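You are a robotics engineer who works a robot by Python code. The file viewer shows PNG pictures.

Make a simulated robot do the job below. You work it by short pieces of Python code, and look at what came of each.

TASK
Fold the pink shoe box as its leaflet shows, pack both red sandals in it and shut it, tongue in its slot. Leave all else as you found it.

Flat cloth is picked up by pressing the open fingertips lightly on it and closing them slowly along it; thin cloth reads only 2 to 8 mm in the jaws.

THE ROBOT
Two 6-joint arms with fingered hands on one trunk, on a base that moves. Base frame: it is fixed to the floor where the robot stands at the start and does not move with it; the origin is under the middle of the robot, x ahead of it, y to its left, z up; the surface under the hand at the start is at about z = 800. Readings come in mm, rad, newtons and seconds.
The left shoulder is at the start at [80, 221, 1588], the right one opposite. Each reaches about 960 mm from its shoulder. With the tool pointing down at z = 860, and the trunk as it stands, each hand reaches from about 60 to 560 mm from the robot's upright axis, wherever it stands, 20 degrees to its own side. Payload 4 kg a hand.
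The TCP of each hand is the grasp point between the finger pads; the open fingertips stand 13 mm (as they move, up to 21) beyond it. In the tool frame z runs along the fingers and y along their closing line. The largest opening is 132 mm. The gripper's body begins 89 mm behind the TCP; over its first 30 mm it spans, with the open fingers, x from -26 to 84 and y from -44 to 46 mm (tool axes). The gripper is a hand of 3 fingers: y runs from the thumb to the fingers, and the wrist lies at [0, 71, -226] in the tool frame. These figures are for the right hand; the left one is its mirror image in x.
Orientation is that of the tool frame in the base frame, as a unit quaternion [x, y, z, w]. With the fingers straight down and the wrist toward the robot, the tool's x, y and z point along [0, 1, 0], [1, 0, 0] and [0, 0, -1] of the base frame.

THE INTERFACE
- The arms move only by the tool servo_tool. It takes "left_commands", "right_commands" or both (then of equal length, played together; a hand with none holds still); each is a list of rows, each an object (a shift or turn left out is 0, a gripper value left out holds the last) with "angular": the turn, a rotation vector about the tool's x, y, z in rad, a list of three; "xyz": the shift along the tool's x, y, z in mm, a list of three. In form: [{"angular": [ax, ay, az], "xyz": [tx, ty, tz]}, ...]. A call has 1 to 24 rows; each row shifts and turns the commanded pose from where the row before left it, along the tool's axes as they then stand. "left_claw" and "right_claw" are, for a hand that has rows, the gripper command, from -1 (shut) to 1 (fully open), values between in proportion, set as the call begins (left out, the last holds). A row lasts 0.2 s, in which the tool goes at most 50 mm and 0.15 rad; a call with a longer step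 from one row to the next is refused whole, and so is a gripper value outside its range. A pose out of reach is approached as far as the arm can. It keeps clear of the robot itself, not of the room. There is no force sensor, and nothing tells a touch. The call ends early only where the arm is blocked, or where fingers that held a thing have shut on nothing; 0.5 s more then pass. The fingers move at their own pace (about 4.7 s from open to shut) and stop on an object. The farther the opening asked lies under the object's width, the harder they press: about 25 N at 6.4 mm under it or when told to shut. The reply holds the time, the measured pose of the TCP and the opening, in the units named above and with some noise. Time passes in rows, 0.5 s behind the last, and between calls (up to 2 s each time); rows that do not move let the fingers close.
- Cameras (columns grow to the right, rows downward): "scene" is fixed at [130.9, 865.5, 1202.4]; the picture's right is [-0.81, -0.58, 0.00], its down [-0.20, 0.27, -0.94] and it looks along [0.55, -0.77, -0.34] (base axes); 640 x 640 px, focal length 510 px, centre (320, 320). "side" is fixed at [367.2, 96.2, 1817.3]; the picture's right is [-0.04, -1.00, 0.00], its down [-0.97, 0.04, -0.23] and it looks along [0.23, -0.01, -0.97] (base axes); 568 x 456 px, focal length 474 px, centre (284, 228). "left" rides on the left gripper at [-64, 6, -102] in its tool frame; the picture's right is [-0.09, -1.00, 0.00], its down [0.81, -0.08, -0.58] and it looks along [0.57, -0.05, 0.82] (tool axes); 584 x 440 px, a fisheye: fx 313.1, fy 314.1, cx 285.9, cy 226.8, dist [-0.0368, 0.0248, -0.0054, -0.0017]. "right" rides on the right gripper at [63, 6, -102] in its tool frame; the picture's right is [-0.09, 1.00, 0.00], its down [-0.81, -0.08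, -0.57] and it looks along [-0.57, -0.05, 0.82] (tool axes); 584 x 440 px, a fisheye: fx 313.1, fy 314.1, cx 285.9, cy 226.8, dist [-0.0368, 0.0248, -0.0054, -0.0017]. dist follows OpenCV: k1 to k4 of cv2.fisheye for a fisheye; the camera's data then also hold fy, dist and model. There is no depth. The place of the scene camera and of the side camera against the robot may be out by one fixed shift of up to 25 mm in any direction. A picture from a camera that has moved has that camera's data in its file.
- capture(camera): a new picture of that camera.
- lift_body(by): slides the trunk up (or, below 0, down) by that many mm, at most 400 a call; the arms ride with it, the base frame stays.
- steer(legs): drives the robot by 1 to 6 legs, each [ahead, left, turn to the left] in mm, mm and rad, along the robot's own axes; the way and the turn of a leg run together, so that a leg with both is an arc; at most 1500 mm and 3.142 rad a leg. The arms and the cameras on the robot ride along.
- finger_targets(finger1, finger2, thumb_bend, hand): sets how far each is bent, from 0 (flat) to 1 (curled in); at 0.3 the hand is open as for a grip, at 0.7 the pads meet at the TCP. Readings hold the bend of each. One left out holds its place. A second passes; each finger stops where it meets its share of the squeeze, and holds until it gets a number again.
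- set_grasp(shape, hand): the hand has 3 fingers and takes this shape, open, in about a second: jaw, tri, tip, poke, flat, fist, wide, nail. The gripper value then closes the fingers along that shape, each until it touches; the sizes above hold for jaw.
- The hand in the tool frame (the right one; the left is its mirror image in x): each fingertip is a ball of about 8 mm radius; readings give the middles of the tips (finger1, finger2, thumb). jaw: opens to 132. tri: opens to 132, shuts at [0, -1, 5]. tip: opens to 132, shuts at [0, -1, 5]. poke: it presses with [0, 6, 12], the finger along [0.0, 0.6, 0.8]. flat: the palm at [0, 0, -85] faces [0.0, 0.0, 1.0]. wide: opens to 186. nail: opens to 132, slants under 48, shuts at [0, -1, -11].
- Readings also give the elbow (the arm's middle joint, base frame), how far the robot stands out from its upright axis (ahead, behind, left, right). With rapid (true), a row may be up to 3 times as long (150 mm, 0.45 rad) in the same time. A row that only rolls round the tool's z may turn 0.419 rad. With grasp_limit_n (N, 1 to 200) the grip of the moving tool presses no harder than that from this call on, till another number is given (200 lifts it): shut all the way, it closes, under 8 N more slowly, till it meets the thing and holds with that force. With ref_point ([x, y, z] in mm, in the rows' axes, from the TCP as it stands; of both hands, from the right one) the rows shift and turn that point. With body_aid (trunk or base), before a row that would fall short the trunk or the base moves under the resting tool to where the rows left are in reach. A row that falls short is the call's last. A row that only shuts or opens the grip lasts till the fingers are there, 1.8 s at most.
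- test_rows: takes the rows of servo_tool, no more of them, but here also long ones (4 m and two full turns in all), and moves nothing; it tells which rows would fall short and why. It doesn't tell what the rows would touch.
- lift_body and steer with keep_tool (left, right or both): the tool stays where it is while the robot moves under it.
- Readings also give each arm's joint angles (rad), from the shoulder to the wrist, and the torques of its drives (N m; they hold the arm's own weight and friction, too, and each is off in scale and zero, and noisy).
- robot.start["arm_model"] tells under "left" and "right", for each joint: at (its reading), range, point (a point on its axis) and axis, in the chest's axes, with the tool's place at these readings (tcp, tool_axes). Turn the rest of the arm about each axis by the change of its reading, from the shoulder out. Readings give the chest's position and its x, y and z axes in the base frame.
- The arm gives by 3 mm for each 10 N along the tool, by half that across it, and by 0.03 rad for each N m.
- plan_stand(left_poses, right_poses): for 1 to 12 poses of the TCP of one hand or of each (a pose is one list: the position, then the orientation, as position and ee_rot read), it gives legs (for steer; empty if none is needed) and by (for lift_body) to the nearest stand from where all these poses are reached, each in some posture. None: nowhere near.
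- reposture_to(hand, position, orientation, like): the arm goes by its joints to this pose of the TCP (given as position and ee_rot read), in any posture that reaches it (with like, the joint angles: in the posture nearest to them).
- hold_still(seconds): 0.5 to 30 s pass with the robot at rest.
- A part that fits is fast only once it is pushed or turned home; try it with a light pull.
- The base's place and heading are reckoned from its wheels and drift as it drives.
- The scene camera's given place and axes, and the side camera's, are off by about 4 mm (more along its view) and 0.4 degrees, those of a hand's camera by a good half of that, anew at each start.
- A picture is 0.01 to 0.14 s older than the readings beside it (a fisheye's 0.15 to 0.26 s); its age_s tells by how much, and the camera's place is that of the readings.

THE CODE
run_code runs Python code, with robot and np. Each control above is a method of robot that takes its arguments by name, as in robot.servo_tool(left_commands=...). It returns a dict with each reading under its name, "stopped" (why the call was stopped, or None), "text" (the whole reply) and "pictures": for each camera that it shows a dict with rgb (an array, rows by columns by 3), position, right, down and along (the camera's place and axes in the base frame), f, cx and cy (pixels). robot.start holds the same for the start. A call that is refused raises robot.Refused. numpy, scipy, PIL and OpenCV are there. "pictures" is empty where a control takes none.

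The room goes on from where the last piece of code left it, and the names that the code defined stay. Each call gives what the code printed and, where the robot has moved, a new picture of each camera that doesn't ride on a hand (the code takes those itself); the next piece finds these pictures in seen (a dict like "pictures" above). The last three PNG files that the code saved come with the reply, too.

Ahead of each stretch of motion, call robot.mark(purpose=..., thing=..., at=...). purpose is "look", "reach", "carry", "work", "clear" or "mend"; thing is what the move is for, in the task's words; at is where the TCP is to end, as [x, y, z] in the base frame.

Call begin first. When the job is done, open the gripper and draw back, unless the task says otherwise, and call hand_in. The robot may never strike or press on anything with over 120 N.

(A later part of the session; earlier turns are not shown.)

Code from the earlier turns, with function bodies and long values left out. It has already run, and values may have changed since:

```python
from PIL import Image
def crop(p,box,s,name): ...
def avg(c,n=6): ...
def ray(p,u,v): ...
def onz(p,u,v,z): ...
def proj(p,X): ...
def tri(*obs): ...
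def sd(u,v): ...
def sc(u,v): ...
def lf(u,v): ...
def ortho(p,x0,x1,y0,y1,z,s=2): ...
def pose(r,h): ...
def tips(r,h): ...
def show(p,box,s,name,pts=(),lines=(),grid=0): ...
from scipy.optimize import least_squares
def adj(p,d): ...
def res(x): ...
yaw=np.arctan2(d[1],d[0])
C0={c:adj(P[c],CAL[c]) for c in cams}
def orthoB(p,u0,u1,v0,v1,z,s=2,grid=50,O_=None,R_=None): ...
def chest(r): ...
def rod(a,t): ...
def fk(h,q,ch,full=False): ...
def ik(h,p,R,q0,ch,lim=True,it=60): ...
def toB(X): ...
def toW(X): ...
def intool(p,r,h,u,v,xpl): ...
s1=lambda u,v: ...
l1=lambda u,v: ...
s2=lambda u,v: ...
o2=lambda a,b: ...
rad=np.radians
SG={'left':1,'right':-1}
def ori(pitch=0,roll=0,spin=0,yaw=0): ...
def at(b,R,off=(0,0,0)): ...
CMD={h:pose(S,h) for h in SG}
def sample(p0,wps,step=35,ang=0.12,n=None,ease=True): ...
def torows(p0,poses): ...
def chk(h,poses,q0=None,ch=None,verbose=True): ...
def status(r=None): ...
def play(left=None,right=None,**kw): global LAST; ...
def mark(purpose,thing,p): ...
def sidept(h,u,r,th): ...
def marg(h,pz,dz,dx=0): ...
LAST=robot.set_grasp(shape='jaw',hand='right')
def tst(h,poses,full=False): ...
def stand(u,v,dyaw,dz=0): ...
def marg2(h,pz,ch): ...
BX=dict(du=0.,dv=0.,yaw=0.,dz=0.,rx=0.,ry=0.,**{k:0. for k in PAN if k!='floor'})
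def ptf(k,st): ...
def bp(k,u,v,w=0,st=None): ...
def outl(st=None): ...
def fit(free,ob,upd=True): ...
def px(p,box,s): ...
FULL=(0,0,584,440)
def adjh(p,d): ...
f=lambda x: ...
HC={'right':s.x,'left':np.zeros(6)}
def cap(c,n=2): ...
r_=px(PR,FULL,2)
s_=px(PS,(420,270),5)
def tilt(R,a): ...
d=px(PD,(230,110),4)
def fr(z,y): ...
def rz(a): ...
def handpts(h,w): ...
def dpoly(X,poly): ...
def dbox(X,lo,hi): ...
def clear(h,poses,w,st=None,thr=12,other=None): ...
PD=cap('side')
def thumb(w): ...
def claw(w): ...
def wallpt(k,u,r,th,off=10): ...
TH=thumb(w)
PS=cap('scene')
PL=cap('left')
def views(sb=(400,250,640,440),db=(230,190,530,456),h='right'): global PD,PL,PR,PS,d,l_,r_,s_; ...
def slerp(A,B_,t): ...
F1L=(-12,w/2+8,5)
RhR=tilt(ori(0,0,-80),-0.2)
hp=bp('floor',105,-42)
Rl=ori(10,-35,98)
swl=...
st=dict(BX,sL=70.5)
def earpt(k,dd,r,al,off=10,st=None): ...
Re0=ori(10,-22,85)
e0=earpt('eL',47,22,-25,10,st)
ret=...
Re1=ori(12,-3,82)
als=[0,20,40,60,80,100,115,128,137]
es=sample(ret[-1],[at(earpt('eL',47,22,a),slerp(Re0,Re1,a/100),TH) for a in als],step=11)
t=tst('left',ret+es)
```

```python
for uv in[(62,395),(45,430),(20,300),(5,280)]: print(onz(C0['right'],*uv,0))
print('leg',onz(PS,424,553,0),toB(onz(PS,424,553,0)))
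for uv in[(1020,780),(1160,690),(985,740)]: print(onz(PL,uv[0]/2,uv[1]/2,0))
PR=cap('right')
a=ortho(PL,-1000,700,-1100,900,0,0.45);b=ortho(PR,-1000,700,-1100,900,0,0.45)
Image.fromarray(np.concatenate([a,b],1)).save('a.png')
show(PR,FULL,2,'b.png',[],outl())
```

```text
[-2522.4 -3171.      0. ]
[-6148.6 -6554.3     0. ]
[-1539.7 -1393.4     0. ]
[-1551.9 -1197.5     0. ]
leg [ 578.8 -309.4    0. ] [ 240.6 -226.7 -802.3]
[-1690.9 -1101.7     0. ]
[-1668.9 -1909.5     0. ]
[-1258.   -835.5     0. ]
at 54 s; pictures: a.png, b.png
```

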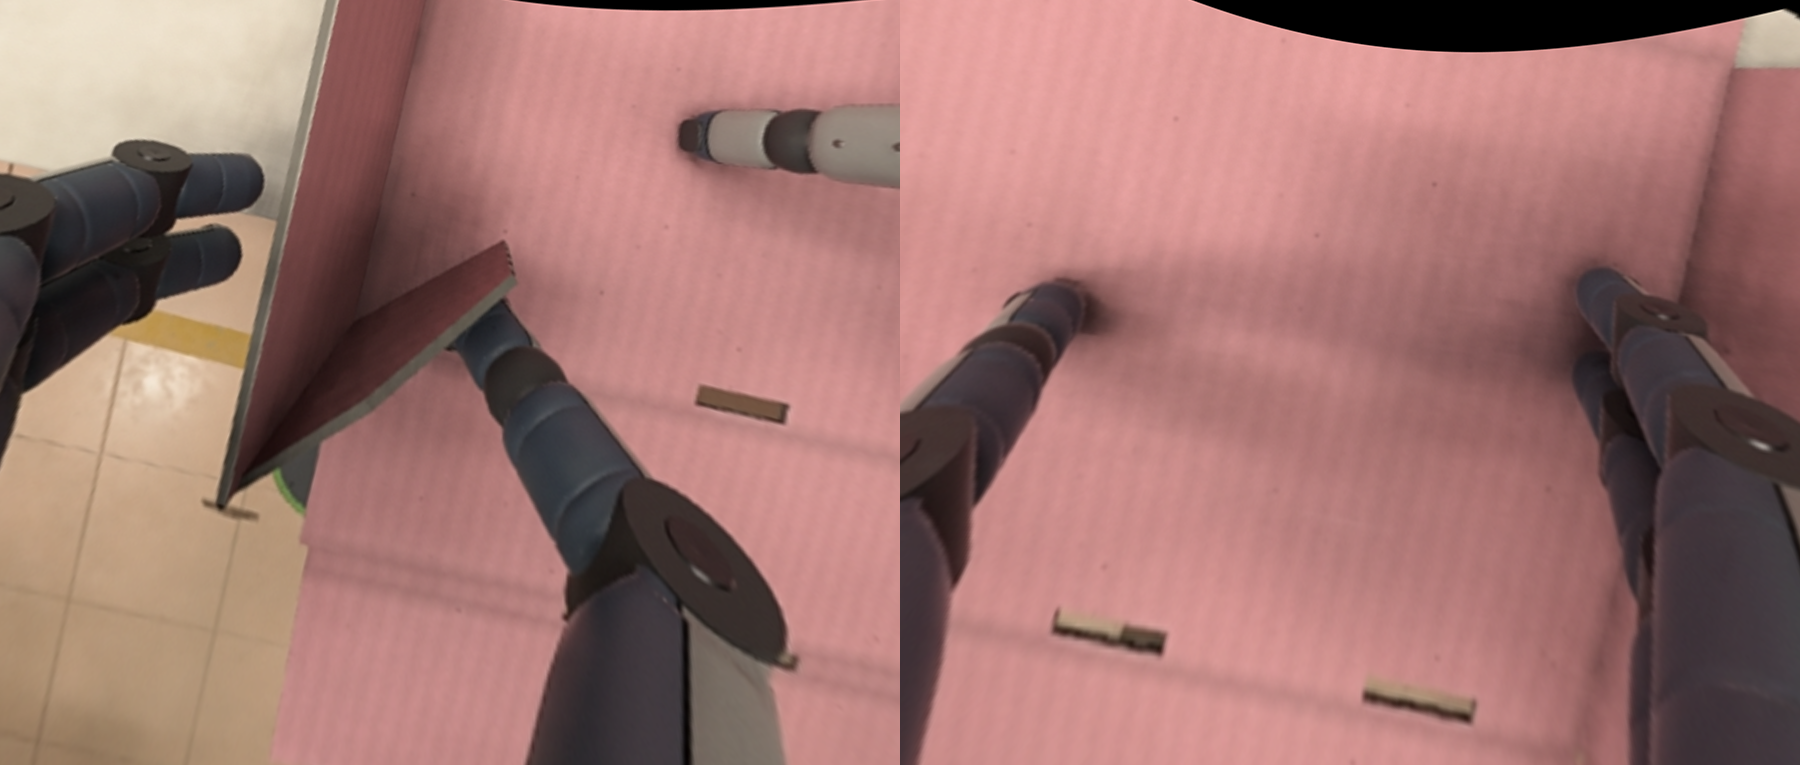

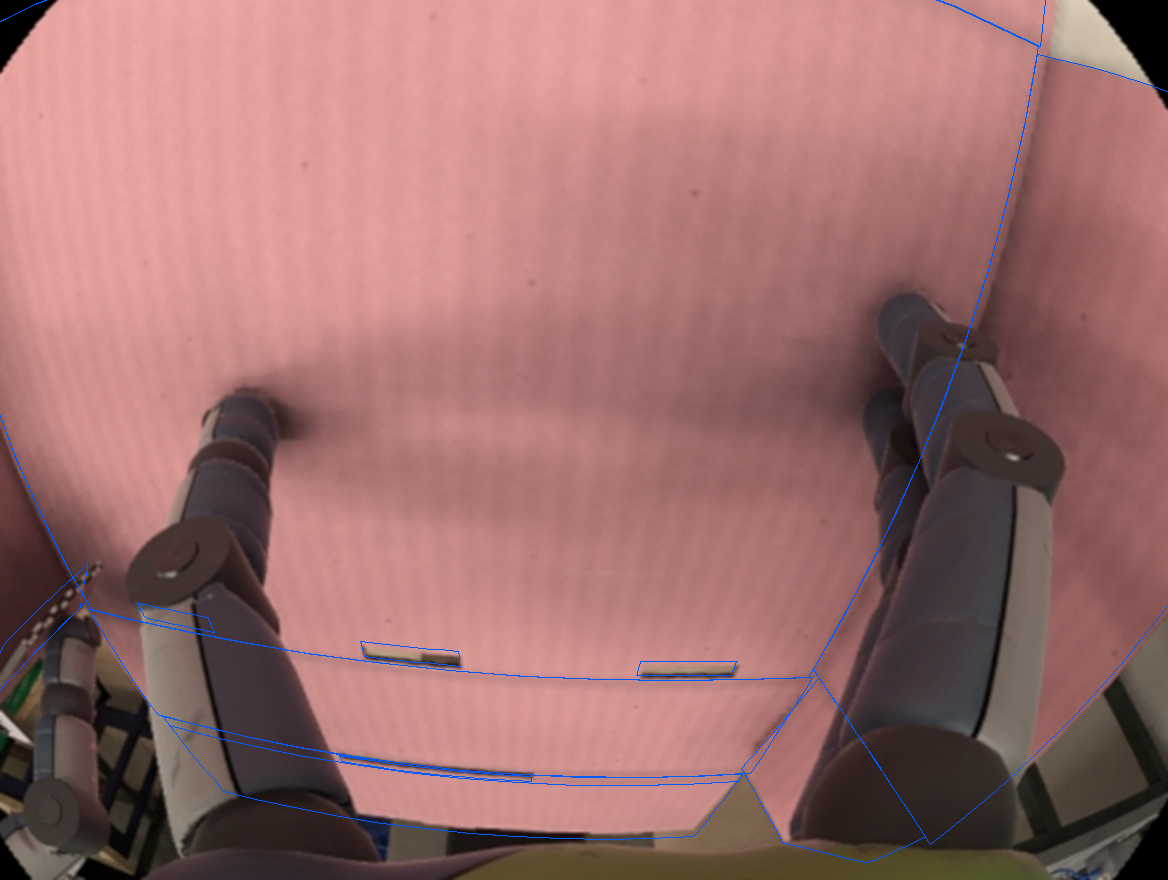

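```python
BX['eL']=69
w=52;TH=thumb(w);F2R=(-12,w/2+8,5)
def fori(eps,phi,sg=1):
    e,f=rad(eps),rad(phi);return fr((np.cos(f)*np.sin(e),sg*np.sin(f),-np.cos(f)*np.cos(e)),(np.cos(e),0,np.sin(e)))
def fst(th,be): return dict(BX,f=th,t=be/2,i=be/2)
FK=[(0,0,90,85,-116),(20,10,92,82,-115),(40,20,95,74,-113),(60,30,90,64,-111),(78,42,72,54,-109),(88,60,51,43,-107),(90,78,39,34,-106),(90,95,33,26,-105),(90,118,31,18,-104)]
def frontposes(): return [at(bp('i',-128.5,v,-9.5,fst(th,be)),fori(e,f),F2R) for th,be,e,f,v in FK]
FP=frontposes()
for k,pz in zip(FK,FP):
    s=fst(*k[:2]);R,t=ptf('f',s);tb=toB(pz[0]+pz[1]@TH);print(k,'thumb in wall coords',(tb-t)@R,end=' ');clear('right',[pz],w,s,thr=8,other=([at(bp('floor',148,38,10),ori(0,0,88))],132))
Rr0=ori(10,22,-85);Rr1=ori(12,3,-82)
L=[('left','hold',at(bp('floor',148,38,10),ori(0,0,88)))]+[('right',f'ear{a}',at(earpt('eR',47,22,a),slerp(Rr0,Rr1,a/100),TH)) for a in(-20,30,70,137)]+[('right',str(k[:2]),pz) for k,pz in zip(FK,FP)]
def marg3(h,pz,ch,q0):
    q,e=ik(h,*pz,q0,ch,lim=False,it=100);_,_,Ps,_=fk(h,q,ch,True)
    return f"{q[0]:5.2f} {q[1]:5.2f} {q[5]:5.2f} {q[6]:5.2f}/{np.linalg.norm(Ps[4]-Ps[1]):3.0f}{'!' if e>1e-3 else ' '}"
for h,n,pz in L: print(h.ljust(6),n.ljust(10),[marg3(h,pz,stand(*s),[.3,-.1,0,1.3,.5,-1.5,-1.2 if n[0]=='(' else 1]) for s in[(-390,-49,0),(-430,-30,-12.4),(-455,-20,-12.4)]])
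```

```text
(0, 0, 90, 85, -116) thumb in wall coords [-140.5 -116.   -78.5] right {'i': (-6.9, 0, 'f12')}
(20, 10, 92, 82, -115) thumb in wall coords [-114.8 -114.3  -69.8] right {'i': (-4.6, 0, 'f22')}
(40, 20, 95, 74, -113) thumb in wall coords [ -88.6 -110.7  -50.2] right {'i': (0.7, 0, 'f22')}
(60, 30, 90, 64, -111) thumb in wall coords [ -73.2 -106.6  -29.2] right {'eR': (7.7, 0, 'th1'), 'i': (0.7, 0, 'f22')}
(78, 42, 72, 54, -109) thumb in wall coords [ -68.9 -102.8  -19.3] right {'eR': (1.5, 0, 'th1'), 'i': (0.8, 0, 'f22')}
(88, 60, 51, 43, -107) thumb in wall coords [-68.4 -98.9 -16.1] right {'f': (6.4, 0, 'th2'), 'i': (0.8, 0, 'f22')}
(90, 78, 39, 34, -106) thumb in wall coords [-65.1 -96.6 -13.9] right {'f': (4.2, 0, 'th2'), 'i': (0.8, 0, 'f22')}
(90, 95, 33, 26, -105) thumb in wall coords [-57.1 -94.7 -12.3] right {'f': (2.5, 0, 'th2'), 'i': (0.8, 0, 'f22')}
(90, 118, 31, 18, -104) thumb in wall coords [-39.5 -92.9 -12.7] right {'f': (3.0, 0, 'th2'), 'i': (0.8, 0, 'f22')}
left   hold       ['-0.44  0.32 -1.20  1.49/677 ', '-0.24  0.30 -1.20  1.52/672 ', '-0.25  0.40 -1.15  1.48/690 ']
right  ear-20     [' 0.97 -0.38 -1.87  0.63/573 ', ' 0.52 -0.21 -1.73  0.80/600 ', ' 0.50 -0.14 -1.73  0.81/612 ']
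right  ear30      [' 0.72 -0.51 -1.67  0.78/533 ', ' 0.31 -0.32 -1.58  0.94/561 ', ' 0.32 -0.25 -1.59  0.95/572 ']
right  ear70      [' 0.36 -0.54 -1.41  1.02/507 ', ' 0.08 -0.33 -1.41  1.12/539 ', ' 0.11 -0.26 -1.44  1.11/551 ']
right  ear137     [' 0.23 -0.42 -1.35  1.17/513 ', '-0.00 -0.21 -1.38  1.21/553 ', ' 0.03 -0.14 -1.40  1.19/567 ']
right  (0, 0)     [' 1.42 -0.07 -1.31 -2.93/711 ', ' 0.74  0.15 -1.12 -2.82/721!', ' 0.69  0.10 -1.20 -2.70/718!']
right  (20, 10)   [' 1.46 -0.30 -1.56 -2.86/661 ', ' 0.75 -0.19 -1.41 -2.56/671 ', ' 0.71 -0.13 -1.39 -2.53/678 ']
right  (40, 20)   [' 1.47 -0.42 -1.64 -2.76/620 ', ' 0.73 -0.32 -1.42 -2.42/631 ', ' 0.68 -0.26 -1.40 -2.38/638 ']
right  (60, 30)   [' 1.34 -0.52 -1.59 -2.44/582 ', ' 0.61 -0.40 -1.33 -2.10/595 ', ' 0.58 -0.34 -1.32 -2.06/603 ']
right  (78, 42)   [' 0.94 -0.60 -1.44 -1.76/533 ', ' 0.39 -0.44 -1.30 -1.47/552 ', ' 0.39 -0.37 -1.32 -1.45/561 ']
right  (88, 60)   [' 0.50 -0.61 -1.42 -0.96/490 ', ' 0.16 -0.40 -1.43 -0.81/518 ', ' 0.18 -0.34 -1.46 -0.82/530 ']
right  (90, 78)   [' 0.25 -0.57 -1.49 -0.49/475 ', ' 0.01 -0.35 -1.56 -0.43/510 ', ' 0.05 -0.28 -1.59 -0.46/522 ']
right  (90, 95)   [' 0.08 -0.53 -1.52 -0.18/473 ', '-0.10 -0.31 -1.61 -0.18/511 ', '-0.06 -0.25 -1.64 -0.22/523 ']
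right  (90, 118)  ['-0.09 -0.50 -1.49  0.09/482 ', '-0.22 -0.29 -1.58  0.02/520 ', '-0.17 -0.23 -1.61 -0.03/532 ']
at 54 s; pictures: none, as the robot has not moved
```

```python
TH56=thumb(56)
ez=sample(CMD['left'],[at(earpt('eL',47,22,a),Re1,TH56) for a in(115,90)]+[at(earpt('eL',49,26,58),Re1,TH56)],step=17)
up=sample(ez[-1],[at((-75,100,60),Re1),at((-45,85,112),ori(5,0,88))],step=28)
upr=sample(CMD['right'],[at((47,-72,45),RhR),at((40,-80,110),ori(3,3,-76))],step=[18,30],n=len(up))
clear('left',up,70);clear('right',upr[1:],125,other=(up,80));print(tst('left',ez+up),tst('right',upr))
mark('clear','pink shoe box: left ear',up[-1])
play(ez+up,[CMD['right']]*len(ez)+upr)
x,y,hd=LAST['robot x, y, heading'];tg=toW([-457,-20,0]);dth=yaw-hd
# a leg is an arc: undo the mean turn
dl=rz(-np.degrees(hd+dth/2))@(tg-[x,y,tg[2]]);print(x,y,hd,tg,dl,dth)
mark('reach','pink shoe box: right ear and front wall',at(earpt('eR',47,22,-20),Rr0,TH))
def steer(legs,**kw):
    global LAST
    x,y,hd=LAST['robot x, y, heading'];LAST=robot.steer(legs=legs,**kw);x2,y2,h2=LAST['robot x, y, heading'];Rz=rz(np.degrees(h2-hd))
    for h in SG:
        if kw.get('keep_tool') not in(h,'both'):CMD[h]=(Rz@(CMD[h][0]-[x,y,0])+[x2,y2,0],Rz@CMD[h][1])
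    print('base',LAST['robot x, y, heading'],toB([x2,y2,0]),LAST['stopped'])
steer([[float(dl[0]),float(dl[1]),float(dth)]]);status();views()
```

```text
left {'sL': (-1.2, 2, 'f12'), 'eL': (0.3, 0, 'th2')}
right {'other': (71.2, 3, 'th2')}
every row is in reach every row is in reach
-1.6 0.3 -0.002 [-58.3  42.  802.3] [-60.9  35.3   0. ] -0.21396910947472814
base [-59.4, 39.8, -0.211] [-457.6  -22.4 -802.3] None
t 58.7 stopped None chest [-54.2, 39.7, 1527.2]
left B [-88.4  38.6 112.1] err [1.3 2.4 0.1] rot [0.3 0.1 0.2] w 55.9 [0.53, 0.53, 0.53]
   tipsB [[-68.1, 70.6, 108.5], [-91.1, 75.7, 105.3], [-96.7, 2.8, 107.1]] tool [[-11.8, 35.9, 4.9], [12.0, 35.4, 6.1], [-0.1, -36.7, 4.8]]
   q [-0.311, -0.22, 0.0, 1.862, 0.686, -1.52, 1.609] tau [0.75, 4.14, -0.32, 5.78, 0.54, 0.06, -0.09]
right B [ -39.5 -140.3  109.6] err [ 1.4  2.6 -0.4] rot [ 0.1  0.2 -0.4] w 131.7 [0.3, 0.3, 0.29]
   tipsB [[-26.2, -214.1, 103.1], [-48.2, -214.0, 101.1], [-41.4, -64.9, 108.8]] tool [[10.9, 74.3, 4.2], [-11.2, 73.7, 4.9], [0.0, -75.3, 3.8]]
   q [-0.059, -0.159, 0.0, 1.792, 0.735, -1.546, 1.597] tau [-1.13, 8.91, -0.3, 7.02, 0.84, -0.08, -0.09]
at 59 s; pictures: scene, side, a.png, b.png, c.png
```

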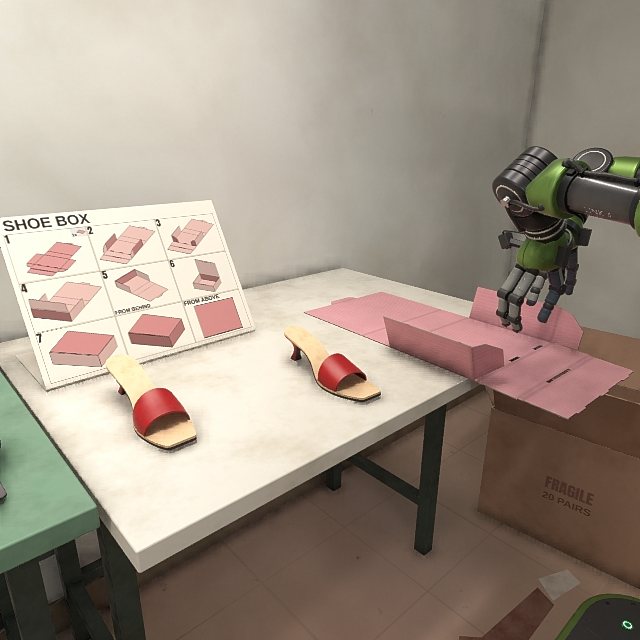

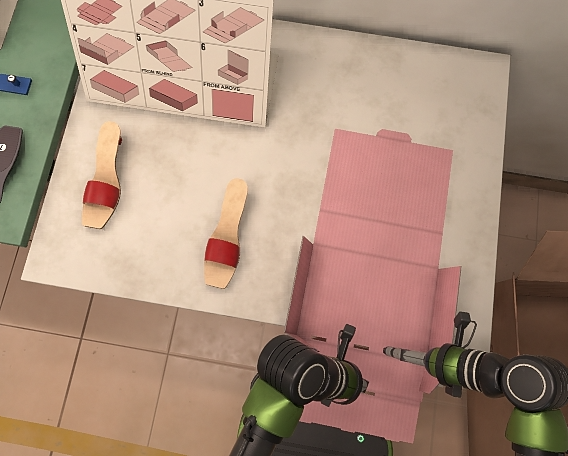

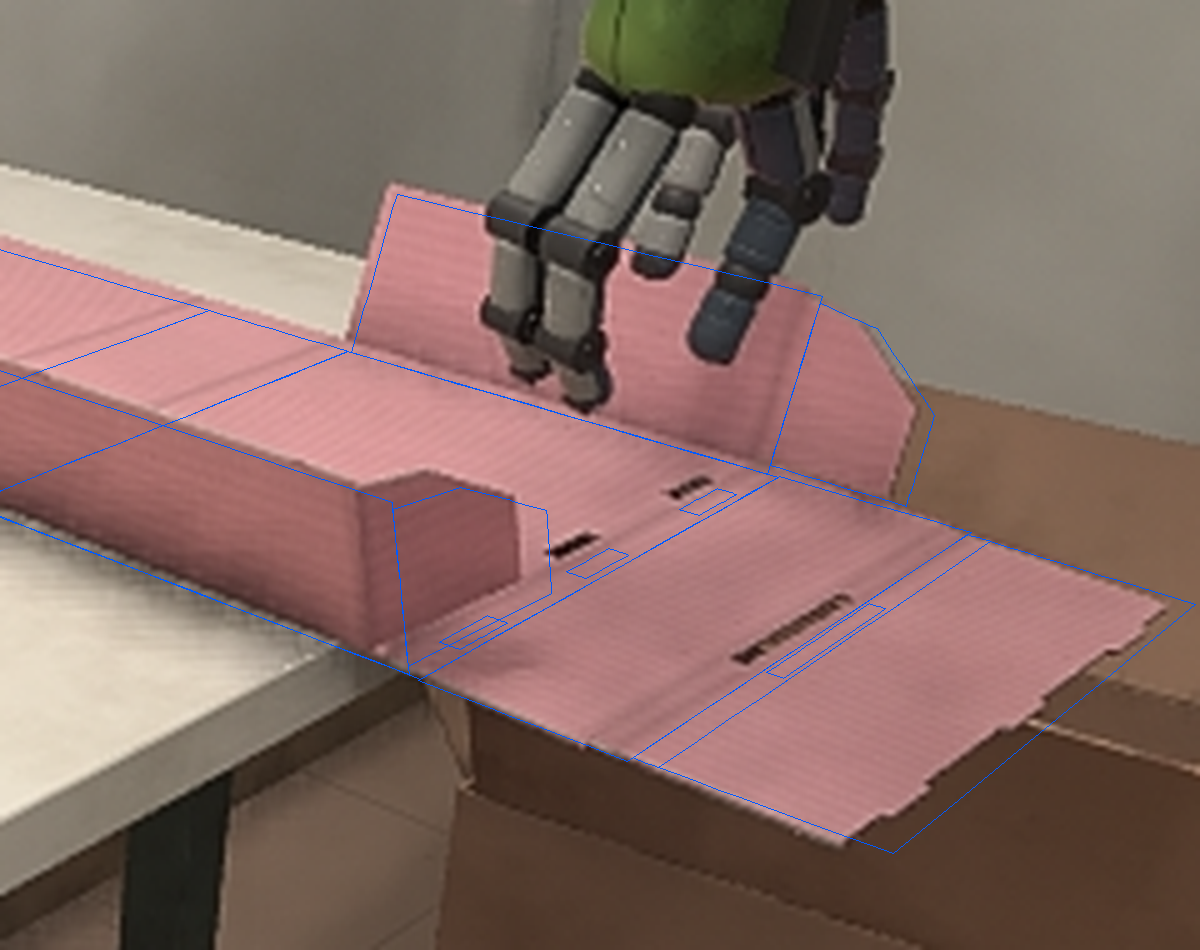

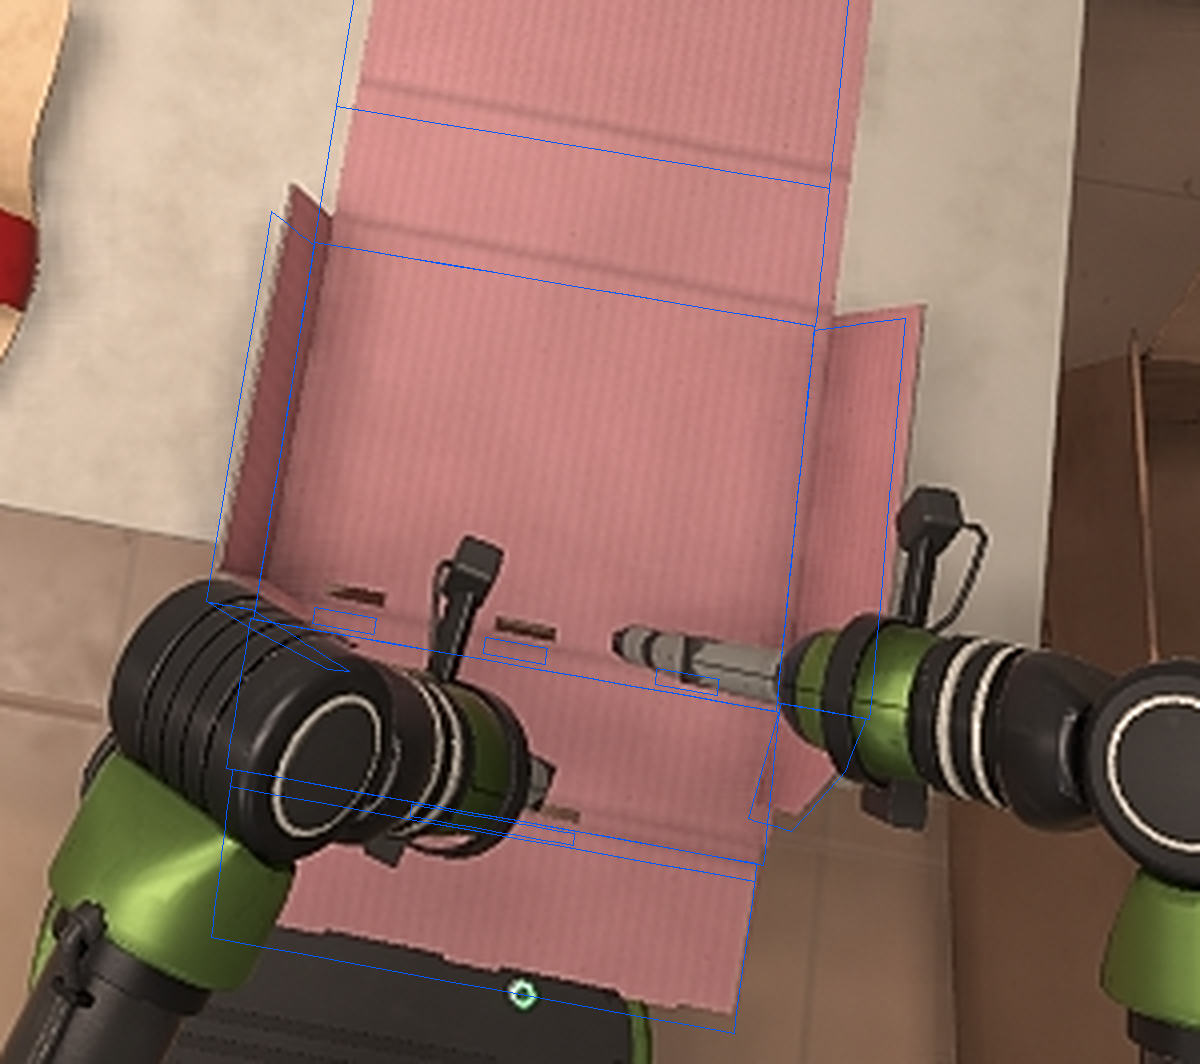

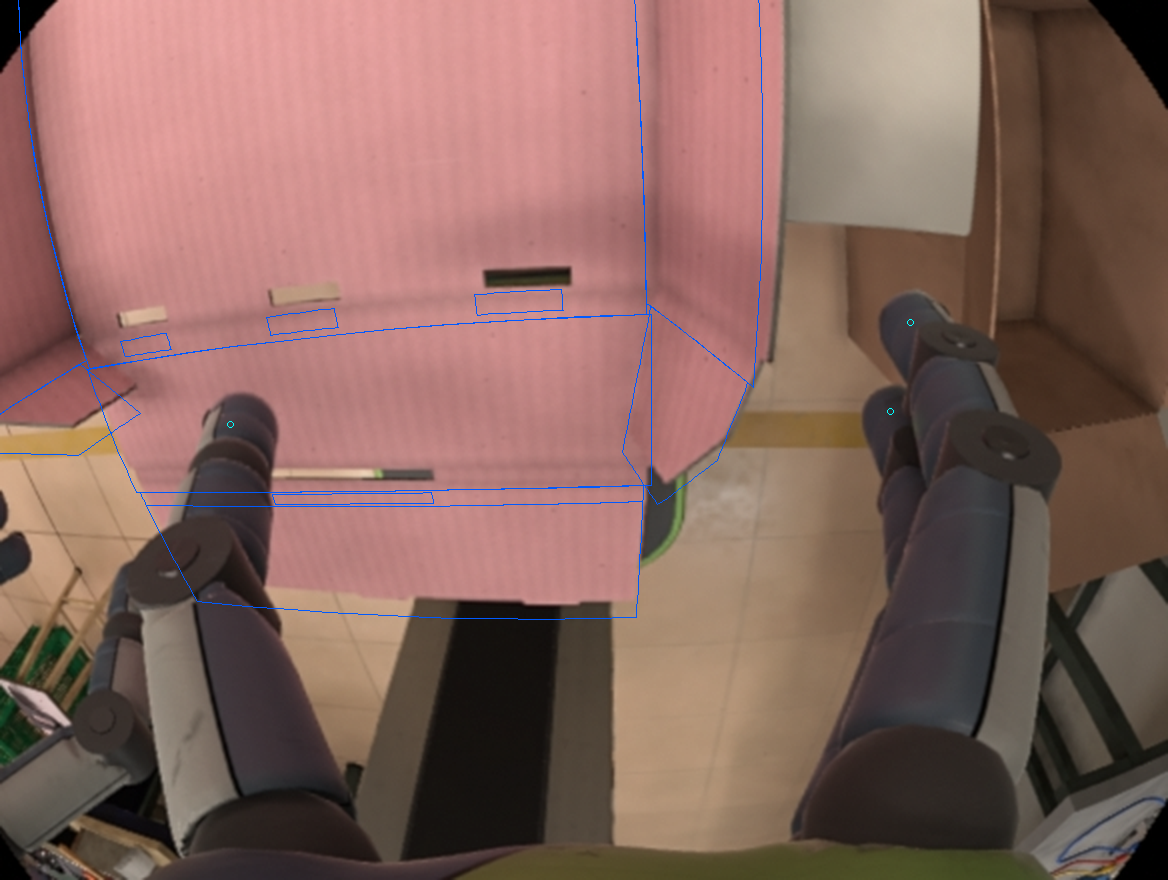

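```python
fit(['du','dv','yaw','sL','sR','eL','eR'],[(('floor',4,0),d(526,629)),(('i',-158.7,-130.8),d(732,1014)),(('sR',196,-211),d(926,305)),(('sL',196,211),d(290,184)),(('floor',196,-137),d(836,315)),
(('floor',4,0),s_(571,546)),(('floor',4,-89),s_(690,488)),(('i',-158.7,-130.8),s_(1169,605)),(('i',-158.7,130.8),s_(842,845)),(('eL',-58.2,139.3),s_(520,578)),(('eL',-58.2,176.3),s_(516,497)),(('eR',-58.2,-176.3),s_(916,408)),(('eR',-58.2,-176.3),r_(669,484)),(('floor',4,-89),r_(527,277)),(('floor',4,0),r_(304,294))])
show(PL,FULL,2,'c.png',tips(LAST,'left'),outl());show(PD,(230,110,530,456),4,'b.png',list(tips(LAST,'right')),outl());show(PS,(400,250,640,440),5,'a.png',list(tips(LAST,'left'))+list(tips(LAST,'right')),outl())
```

```text
{'du': -46.1, 'dv': -32.6, 'yaw': -1.4, 'sL': 69.1, 'sR': 71.0, 'eL': 67.2, 'eR': 10.9} res [[-0.1, 0.0], [0.8, 0.3], [-0.0, 0.3], [0.1, 0.0], [-0.3, 0.8], [0.5, 1.0], [-0.1, 0.9], [0.1, -1.6], [-0.0, -2.1], [0.4, 0.0], [-0.3, -0.1], [0.2, 0.1], [-0.0, 0.3], [-0.3, -0.3], [-0.3, -0.4]]
at 59 s; pictures: c.png, b.png, a.png
```

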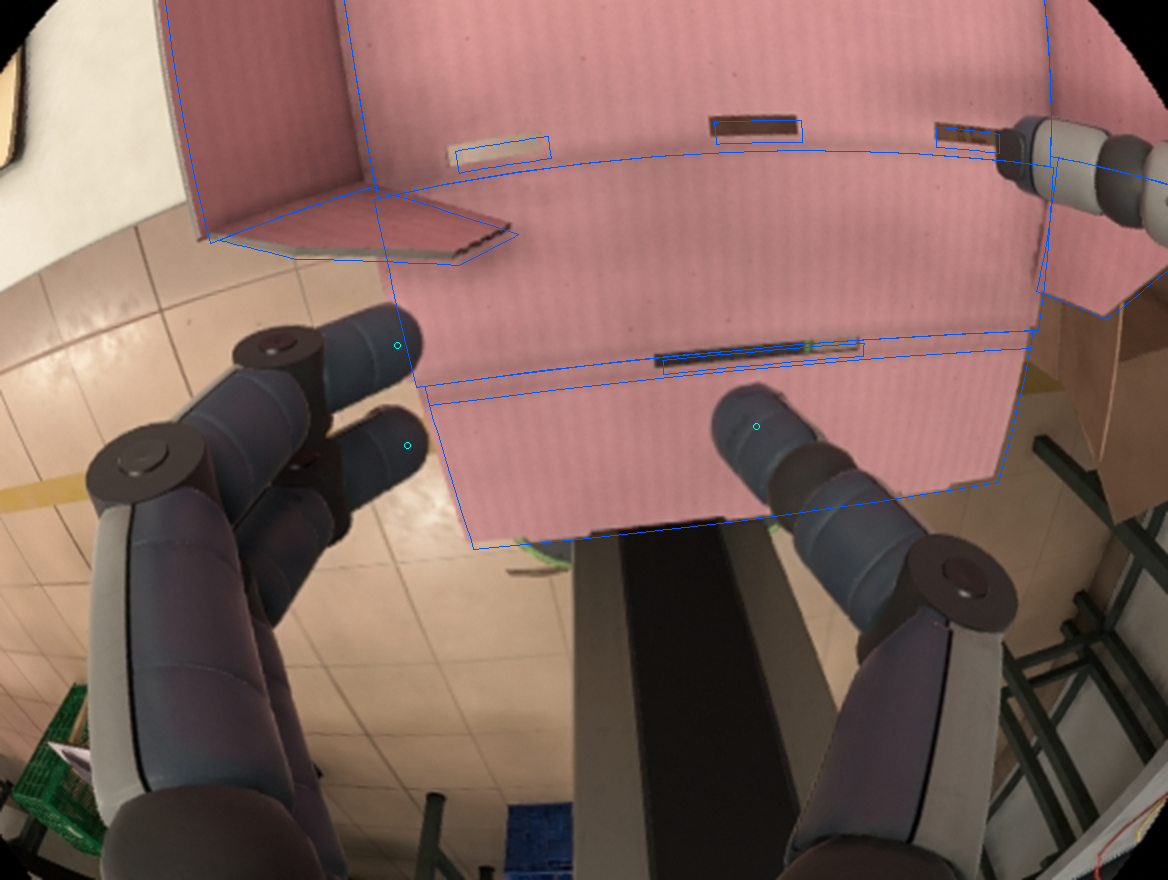

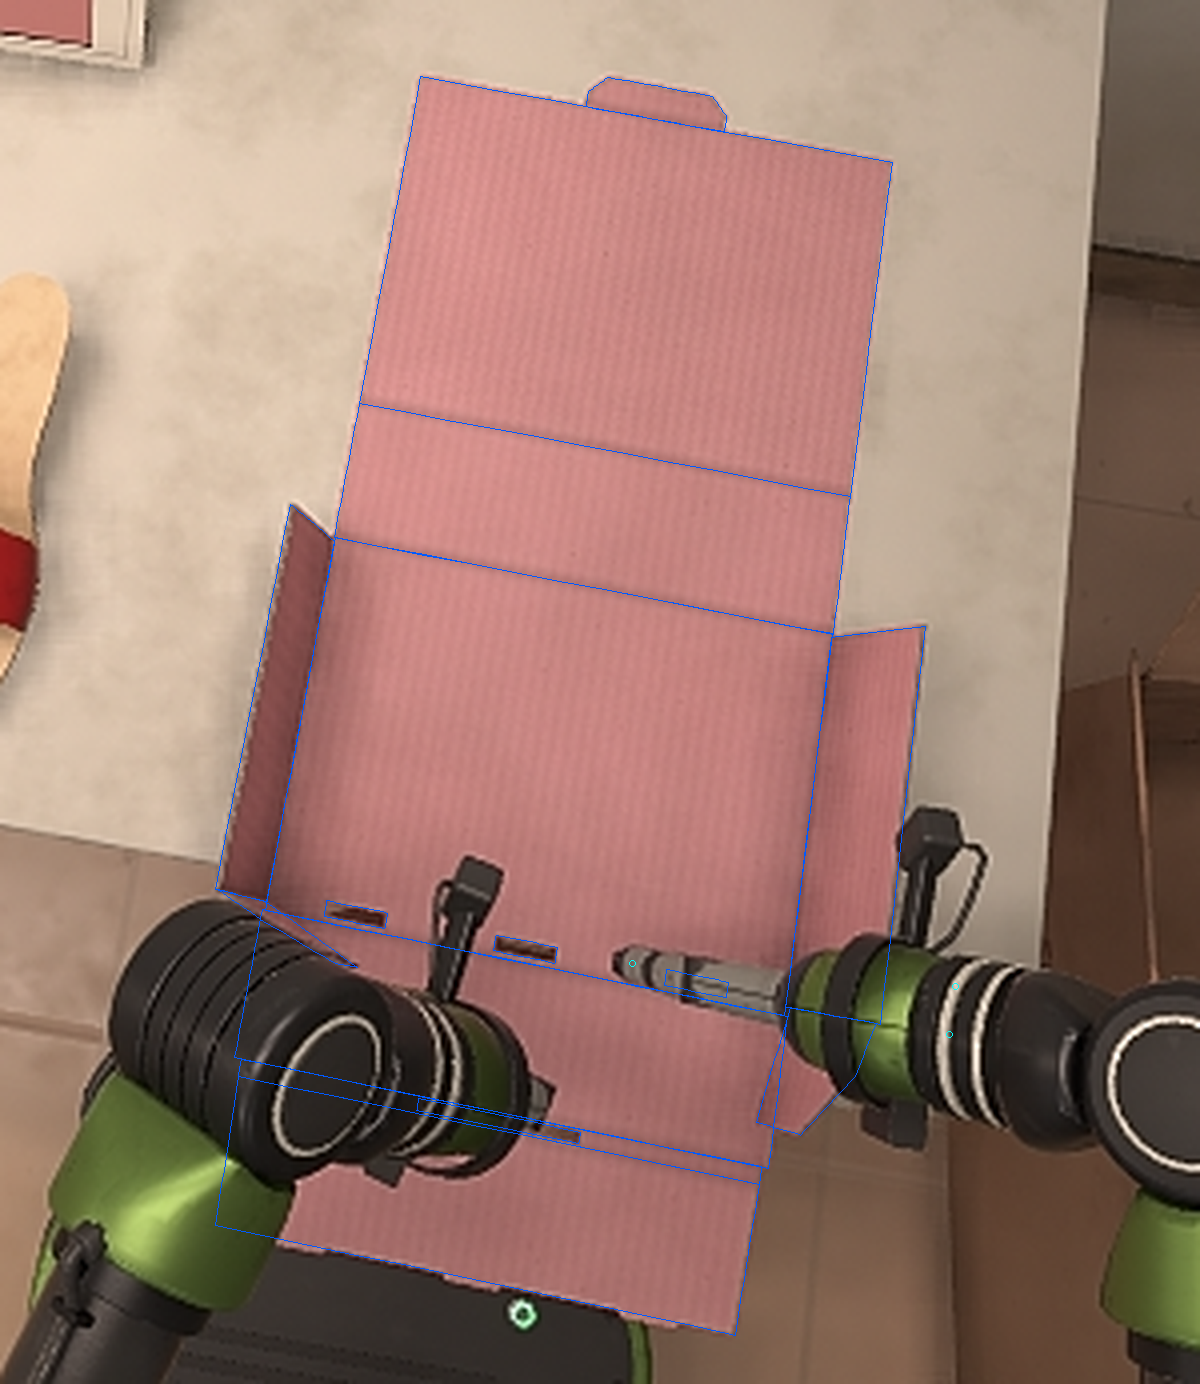

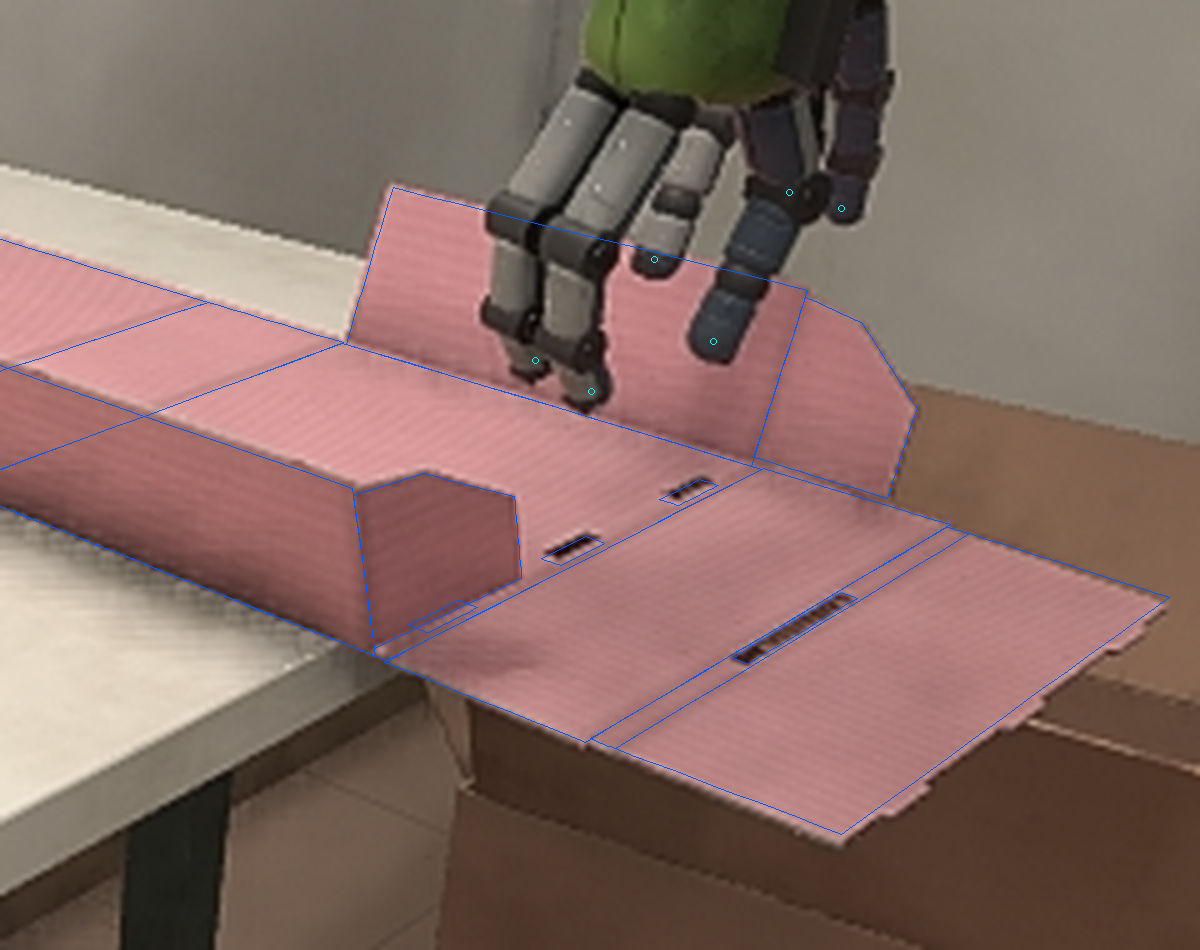

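```python
tt=tips(LAST,'left')
ho=[(PL,toW(bp(*k)),*l_(*uv)[1:]) for k,uv in[(('floor',4,0),(754,125)),(('floor',4,89),(497,149)),(('t',-82,41.5),(655,360)),(('t',-82,-41.5),(859,345)),(('i',-158.7,130.8),(467,542)),(('i',-158.7,-130.8),(995,477)),(('eL',-58.2,139.3),(511,226)),(('eL',-58.2,176.3),(452,258)),(('eR',-58.2,-176.3),(1104,316))]]
ho+=[(PL,tt[0],*l_(389,340)[1:]),(PL,tt[1],*l_(395,440)[1:]),(PL,tt[2],*l_(750,422)[1:])]
f=lambda x:np.concatenate([(proj(adjh(p,x),X)-[u,v])/1.5 for p,X,u,v in ho]+[x[:3]/1.5,x[3:]/0.005])
s=least_squares(f,np.zeros(6),x_scale='jac');print(s.x[:3],s.x[3:]*1000,s.fun*1.5);HC['left']=s.x
hp=bp('floor',148,38);Rh=tilt(ori(0,0,87),-0.2)
ml=sample(CMD['left'],[at((20,8,92),Rh),at((hp[0]-6,hp[1],42),Rh),at((hp[0],hp[1],18),Rh),at((hp[0],hp[1],7),Rh)],step=[35,30,18,6])
e0=earpt('eR',47,22,-14)
mr=sample(CMD['right'],[at((e0[0]+8,e0[1]+10,105),slerp(CMD['right'][1],Rr0,.7),thumb(95)),at((e0[0],e0[1]-26,66),Rr0,thumb(70)),at((e0[0],e0[1]-12,22),Rr0,TH)],step=[30,22,14])
es=sample(mr[-1],[at(earpt('eR',47,22,a),slerp(Rr0,Rr1,a/100),TH) for a in[8,25,42,60,80,100,115,128,137]],step=11)
chk('left',ml);print(tst('left',ml));chk('right',mr+es);print(tst('right',mr+es))
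def clearw(h,poses,w0,w1,st=None,thr=12,other=None):
    for i,pz in enumerate(poses):
        wi=w0+np.clip(w1-w0,-5.6*(i+1),5.6*(i+1));print(i,round(wi),end=' ');clear(h,[pz],wi,st,thr,other and([other[0][min(i,len(other[0])-1)]],other[1]))
clear('left',ml[:-3],120,other=(mr,110));clearw('right',mr,132,w);clear('right',es,w,dict(BX,eR=137),other=([ml[-1]],132))
```

```text
[1.2 0.5 0.7] [-6.4  4.7 -0.6] [ 0.3  0.3 -0.2 -0.3  1.3  0.8  0.  -0.4  0.4  1.1 -0.2  0.6  0.5  1.4 -0.4  0.6 -0.2 -0.2 -1.  -0.6  1.3 -0.4 -0.5 -1.   1.2  0.5  0.7 -1.9  1.4 -0.2]
left n 11 err 0.0001 6 min [-0.31 -0.17  0.67  0.68 -1.51  1.43] max [-0.26  0.48  1.81  0.77 -1.12  1.76] dq 0.18
every row is in reach
right n 24 err 0.0002 1 min [ 0.02 -0.25  1.35  0.76 -1.88  0.82] max [ 0.59 -0.12  1.8   0.97 -1.39  1.51] dq 0.16
every row is in reach
left {'other': (52.1, 0, 'th2')}
0 126 right {}
1 121 right {}
2 115 right {}
3 110 right {}
4 104 right {}
5 98 right {}
6 93 right {}
7 87 right {}
8 82 right {}
9 76 right {'eR': (11.3, 0, 'th1')}
right {'sR': (5.7, 10, 'f12'), 'eR': (0.3, 13, 'th2')}
at 59 s; pictures: scene, side
```

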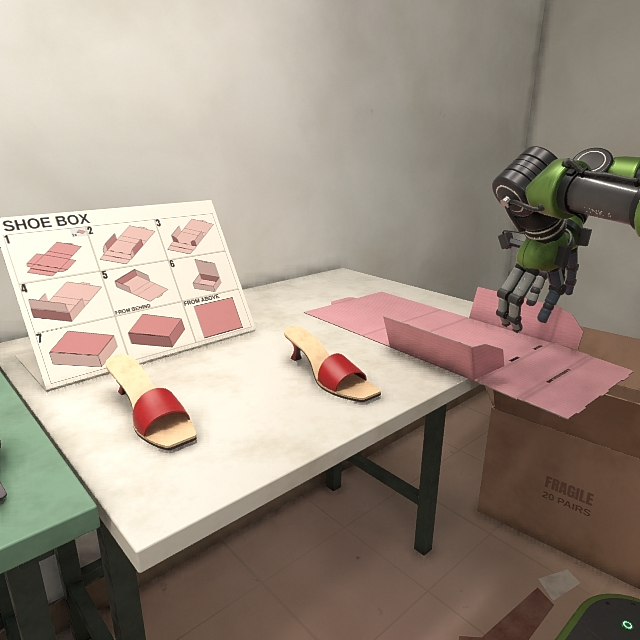

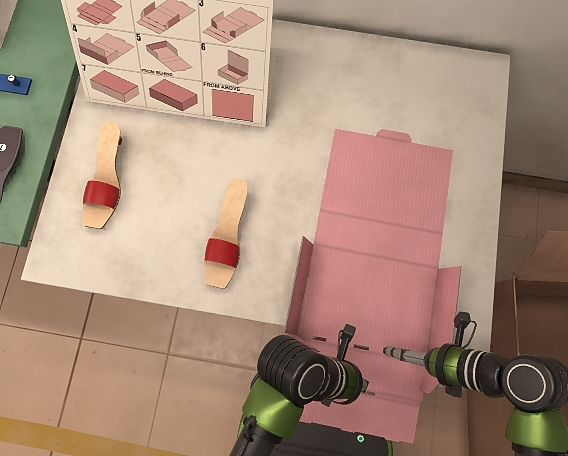

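```python
ml=sample(CMD['left'],[at((20,8,92),Rh),at((hp[0]-6,hp[1],42),Rh),at((hp[0],hp[1],18),Rh),at((hp[0],hp[1],7),Rh)],step=[35,30,18,7],n=14)
mr=sample(CMD['right'],[at((e0[0]+8,e0[1]+10,105),slerp(CMD['right'][1],Rr0,.7),thumb(95)),at((e0[0],e0[1]-26,66),Rr0,thumb(70)),at((e0[0],e0[1]-10,22),Rr0,TH)],step=[30,22,14],n=14)
es=sample(mr[-1],[at(earpt('eR',47,22,a),slerp(Rr0,Rr1,a/100),TH) for a in[8,25,42,60,80,100,115,128,138]],step=11)
mark('reach','pink shoe box: floor and right ear',mr[-1])
play(ml,mr,left_claw=1,right_claw=claw(w));status()
if 8.5<toB(LAST['left_position'])[2]<14:
    mark('work','pink shoe box: fold the right ear in',es[-1])
    play(right=es);BX['eR']=136;status()
views()
```

```text
t 62.0 stopped None chest [-57.5, 41.2, 1528.4]
left B [103.    4.   10.6] err [0.2 2.4 3.6] rot [-0.2 -0.1 -0.1] w 131.6 [0.29, 0.3, 0.23]
   tipsB [[119.6, 78.0, 5.6], [95.1, 78.1, 5.5], [99.2, -70.7, 5.5]] tool [[-12.5, 74.8, 5.0], [12.0, 73.6, 5.1], [-0.3, -74.8, 5.1]]
   q [-0.258, 0.459, 0.0, 0.71, 0.766, -1.141, 1.447] tau [-0.39, 10.92, -0.41, 2.17, 0.02, 0.55, -0.39]
right B [ -90.3 -235.3   11.3] err [-0.7  2.8 -1.8] rot [ 0.2  0.2 -0.1] w 51.8 [0.54, 0.54, 0.54]
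   tipsB [[-74.7, -265.1, -3.5], [-98.0, -265.6, -7.9], [-93.1, -201.4, 20.1]] tool [[12.1, 34.3, 5.1], [-11.6, 34.4, 4.9], [-0.6, -34.9, 4.1]]
   q [0.525, -0.148, 0.0, 1.358, 0.958, -1.752, 0.829] tau [-1.52, 6.69, -0.43, 6.34, 1.16, -0.43, -0.12]
t 65.4 stopped None chest [-57.4, 41.0, 1528.3]
left B [103.2   4.   10.4] err [0.4 2.4 3.4] rot [ 0.4 -0.1 -0.3] w 130.6 [0.3, 0.3, 0.31]
   tipsB [[118.9, 76.8, 5.6], [95.4, 78.2, 6.0], [99.0, -70.3, 7.2]] tool [[-11.5, 73.5, 5.6], [12.0, 73.6, 5.1], [0.0, -74.5, 2.4]]
   q [-0.262, 0.461, 0.0, 0.71, 0.756, -1.14, 1.454] tau [0.16, 9.89, -0.43, 2.45, -0.08, 0.63, -0.33]
right B [ -15.5 -172.5   35.2] err [-0.3  1.6 -0.7] rot [ 0.2 -0.  -0.5] w 52.6 [0.54, 0.54, 0.55]
   tipsB [[1.7, -204.8, 31.9], [-21.3, -207.8, 27.1], [-18.8, -136.0, 31.1]] tool [[12.1, 34.3, 5.1], [-11.6, 34.4, 4.9], [0.3, -36.5, 5.2]]
   q [0.045, -0.127, 0.0, 1.534, 0.763, -1.4, 1.192] tau [-1.37, 9.06, -0.5, 7.35, 0.61, 0.21, -0.14]
at 66 s; pictures: scene, side, a.png, b.png, c.png
```

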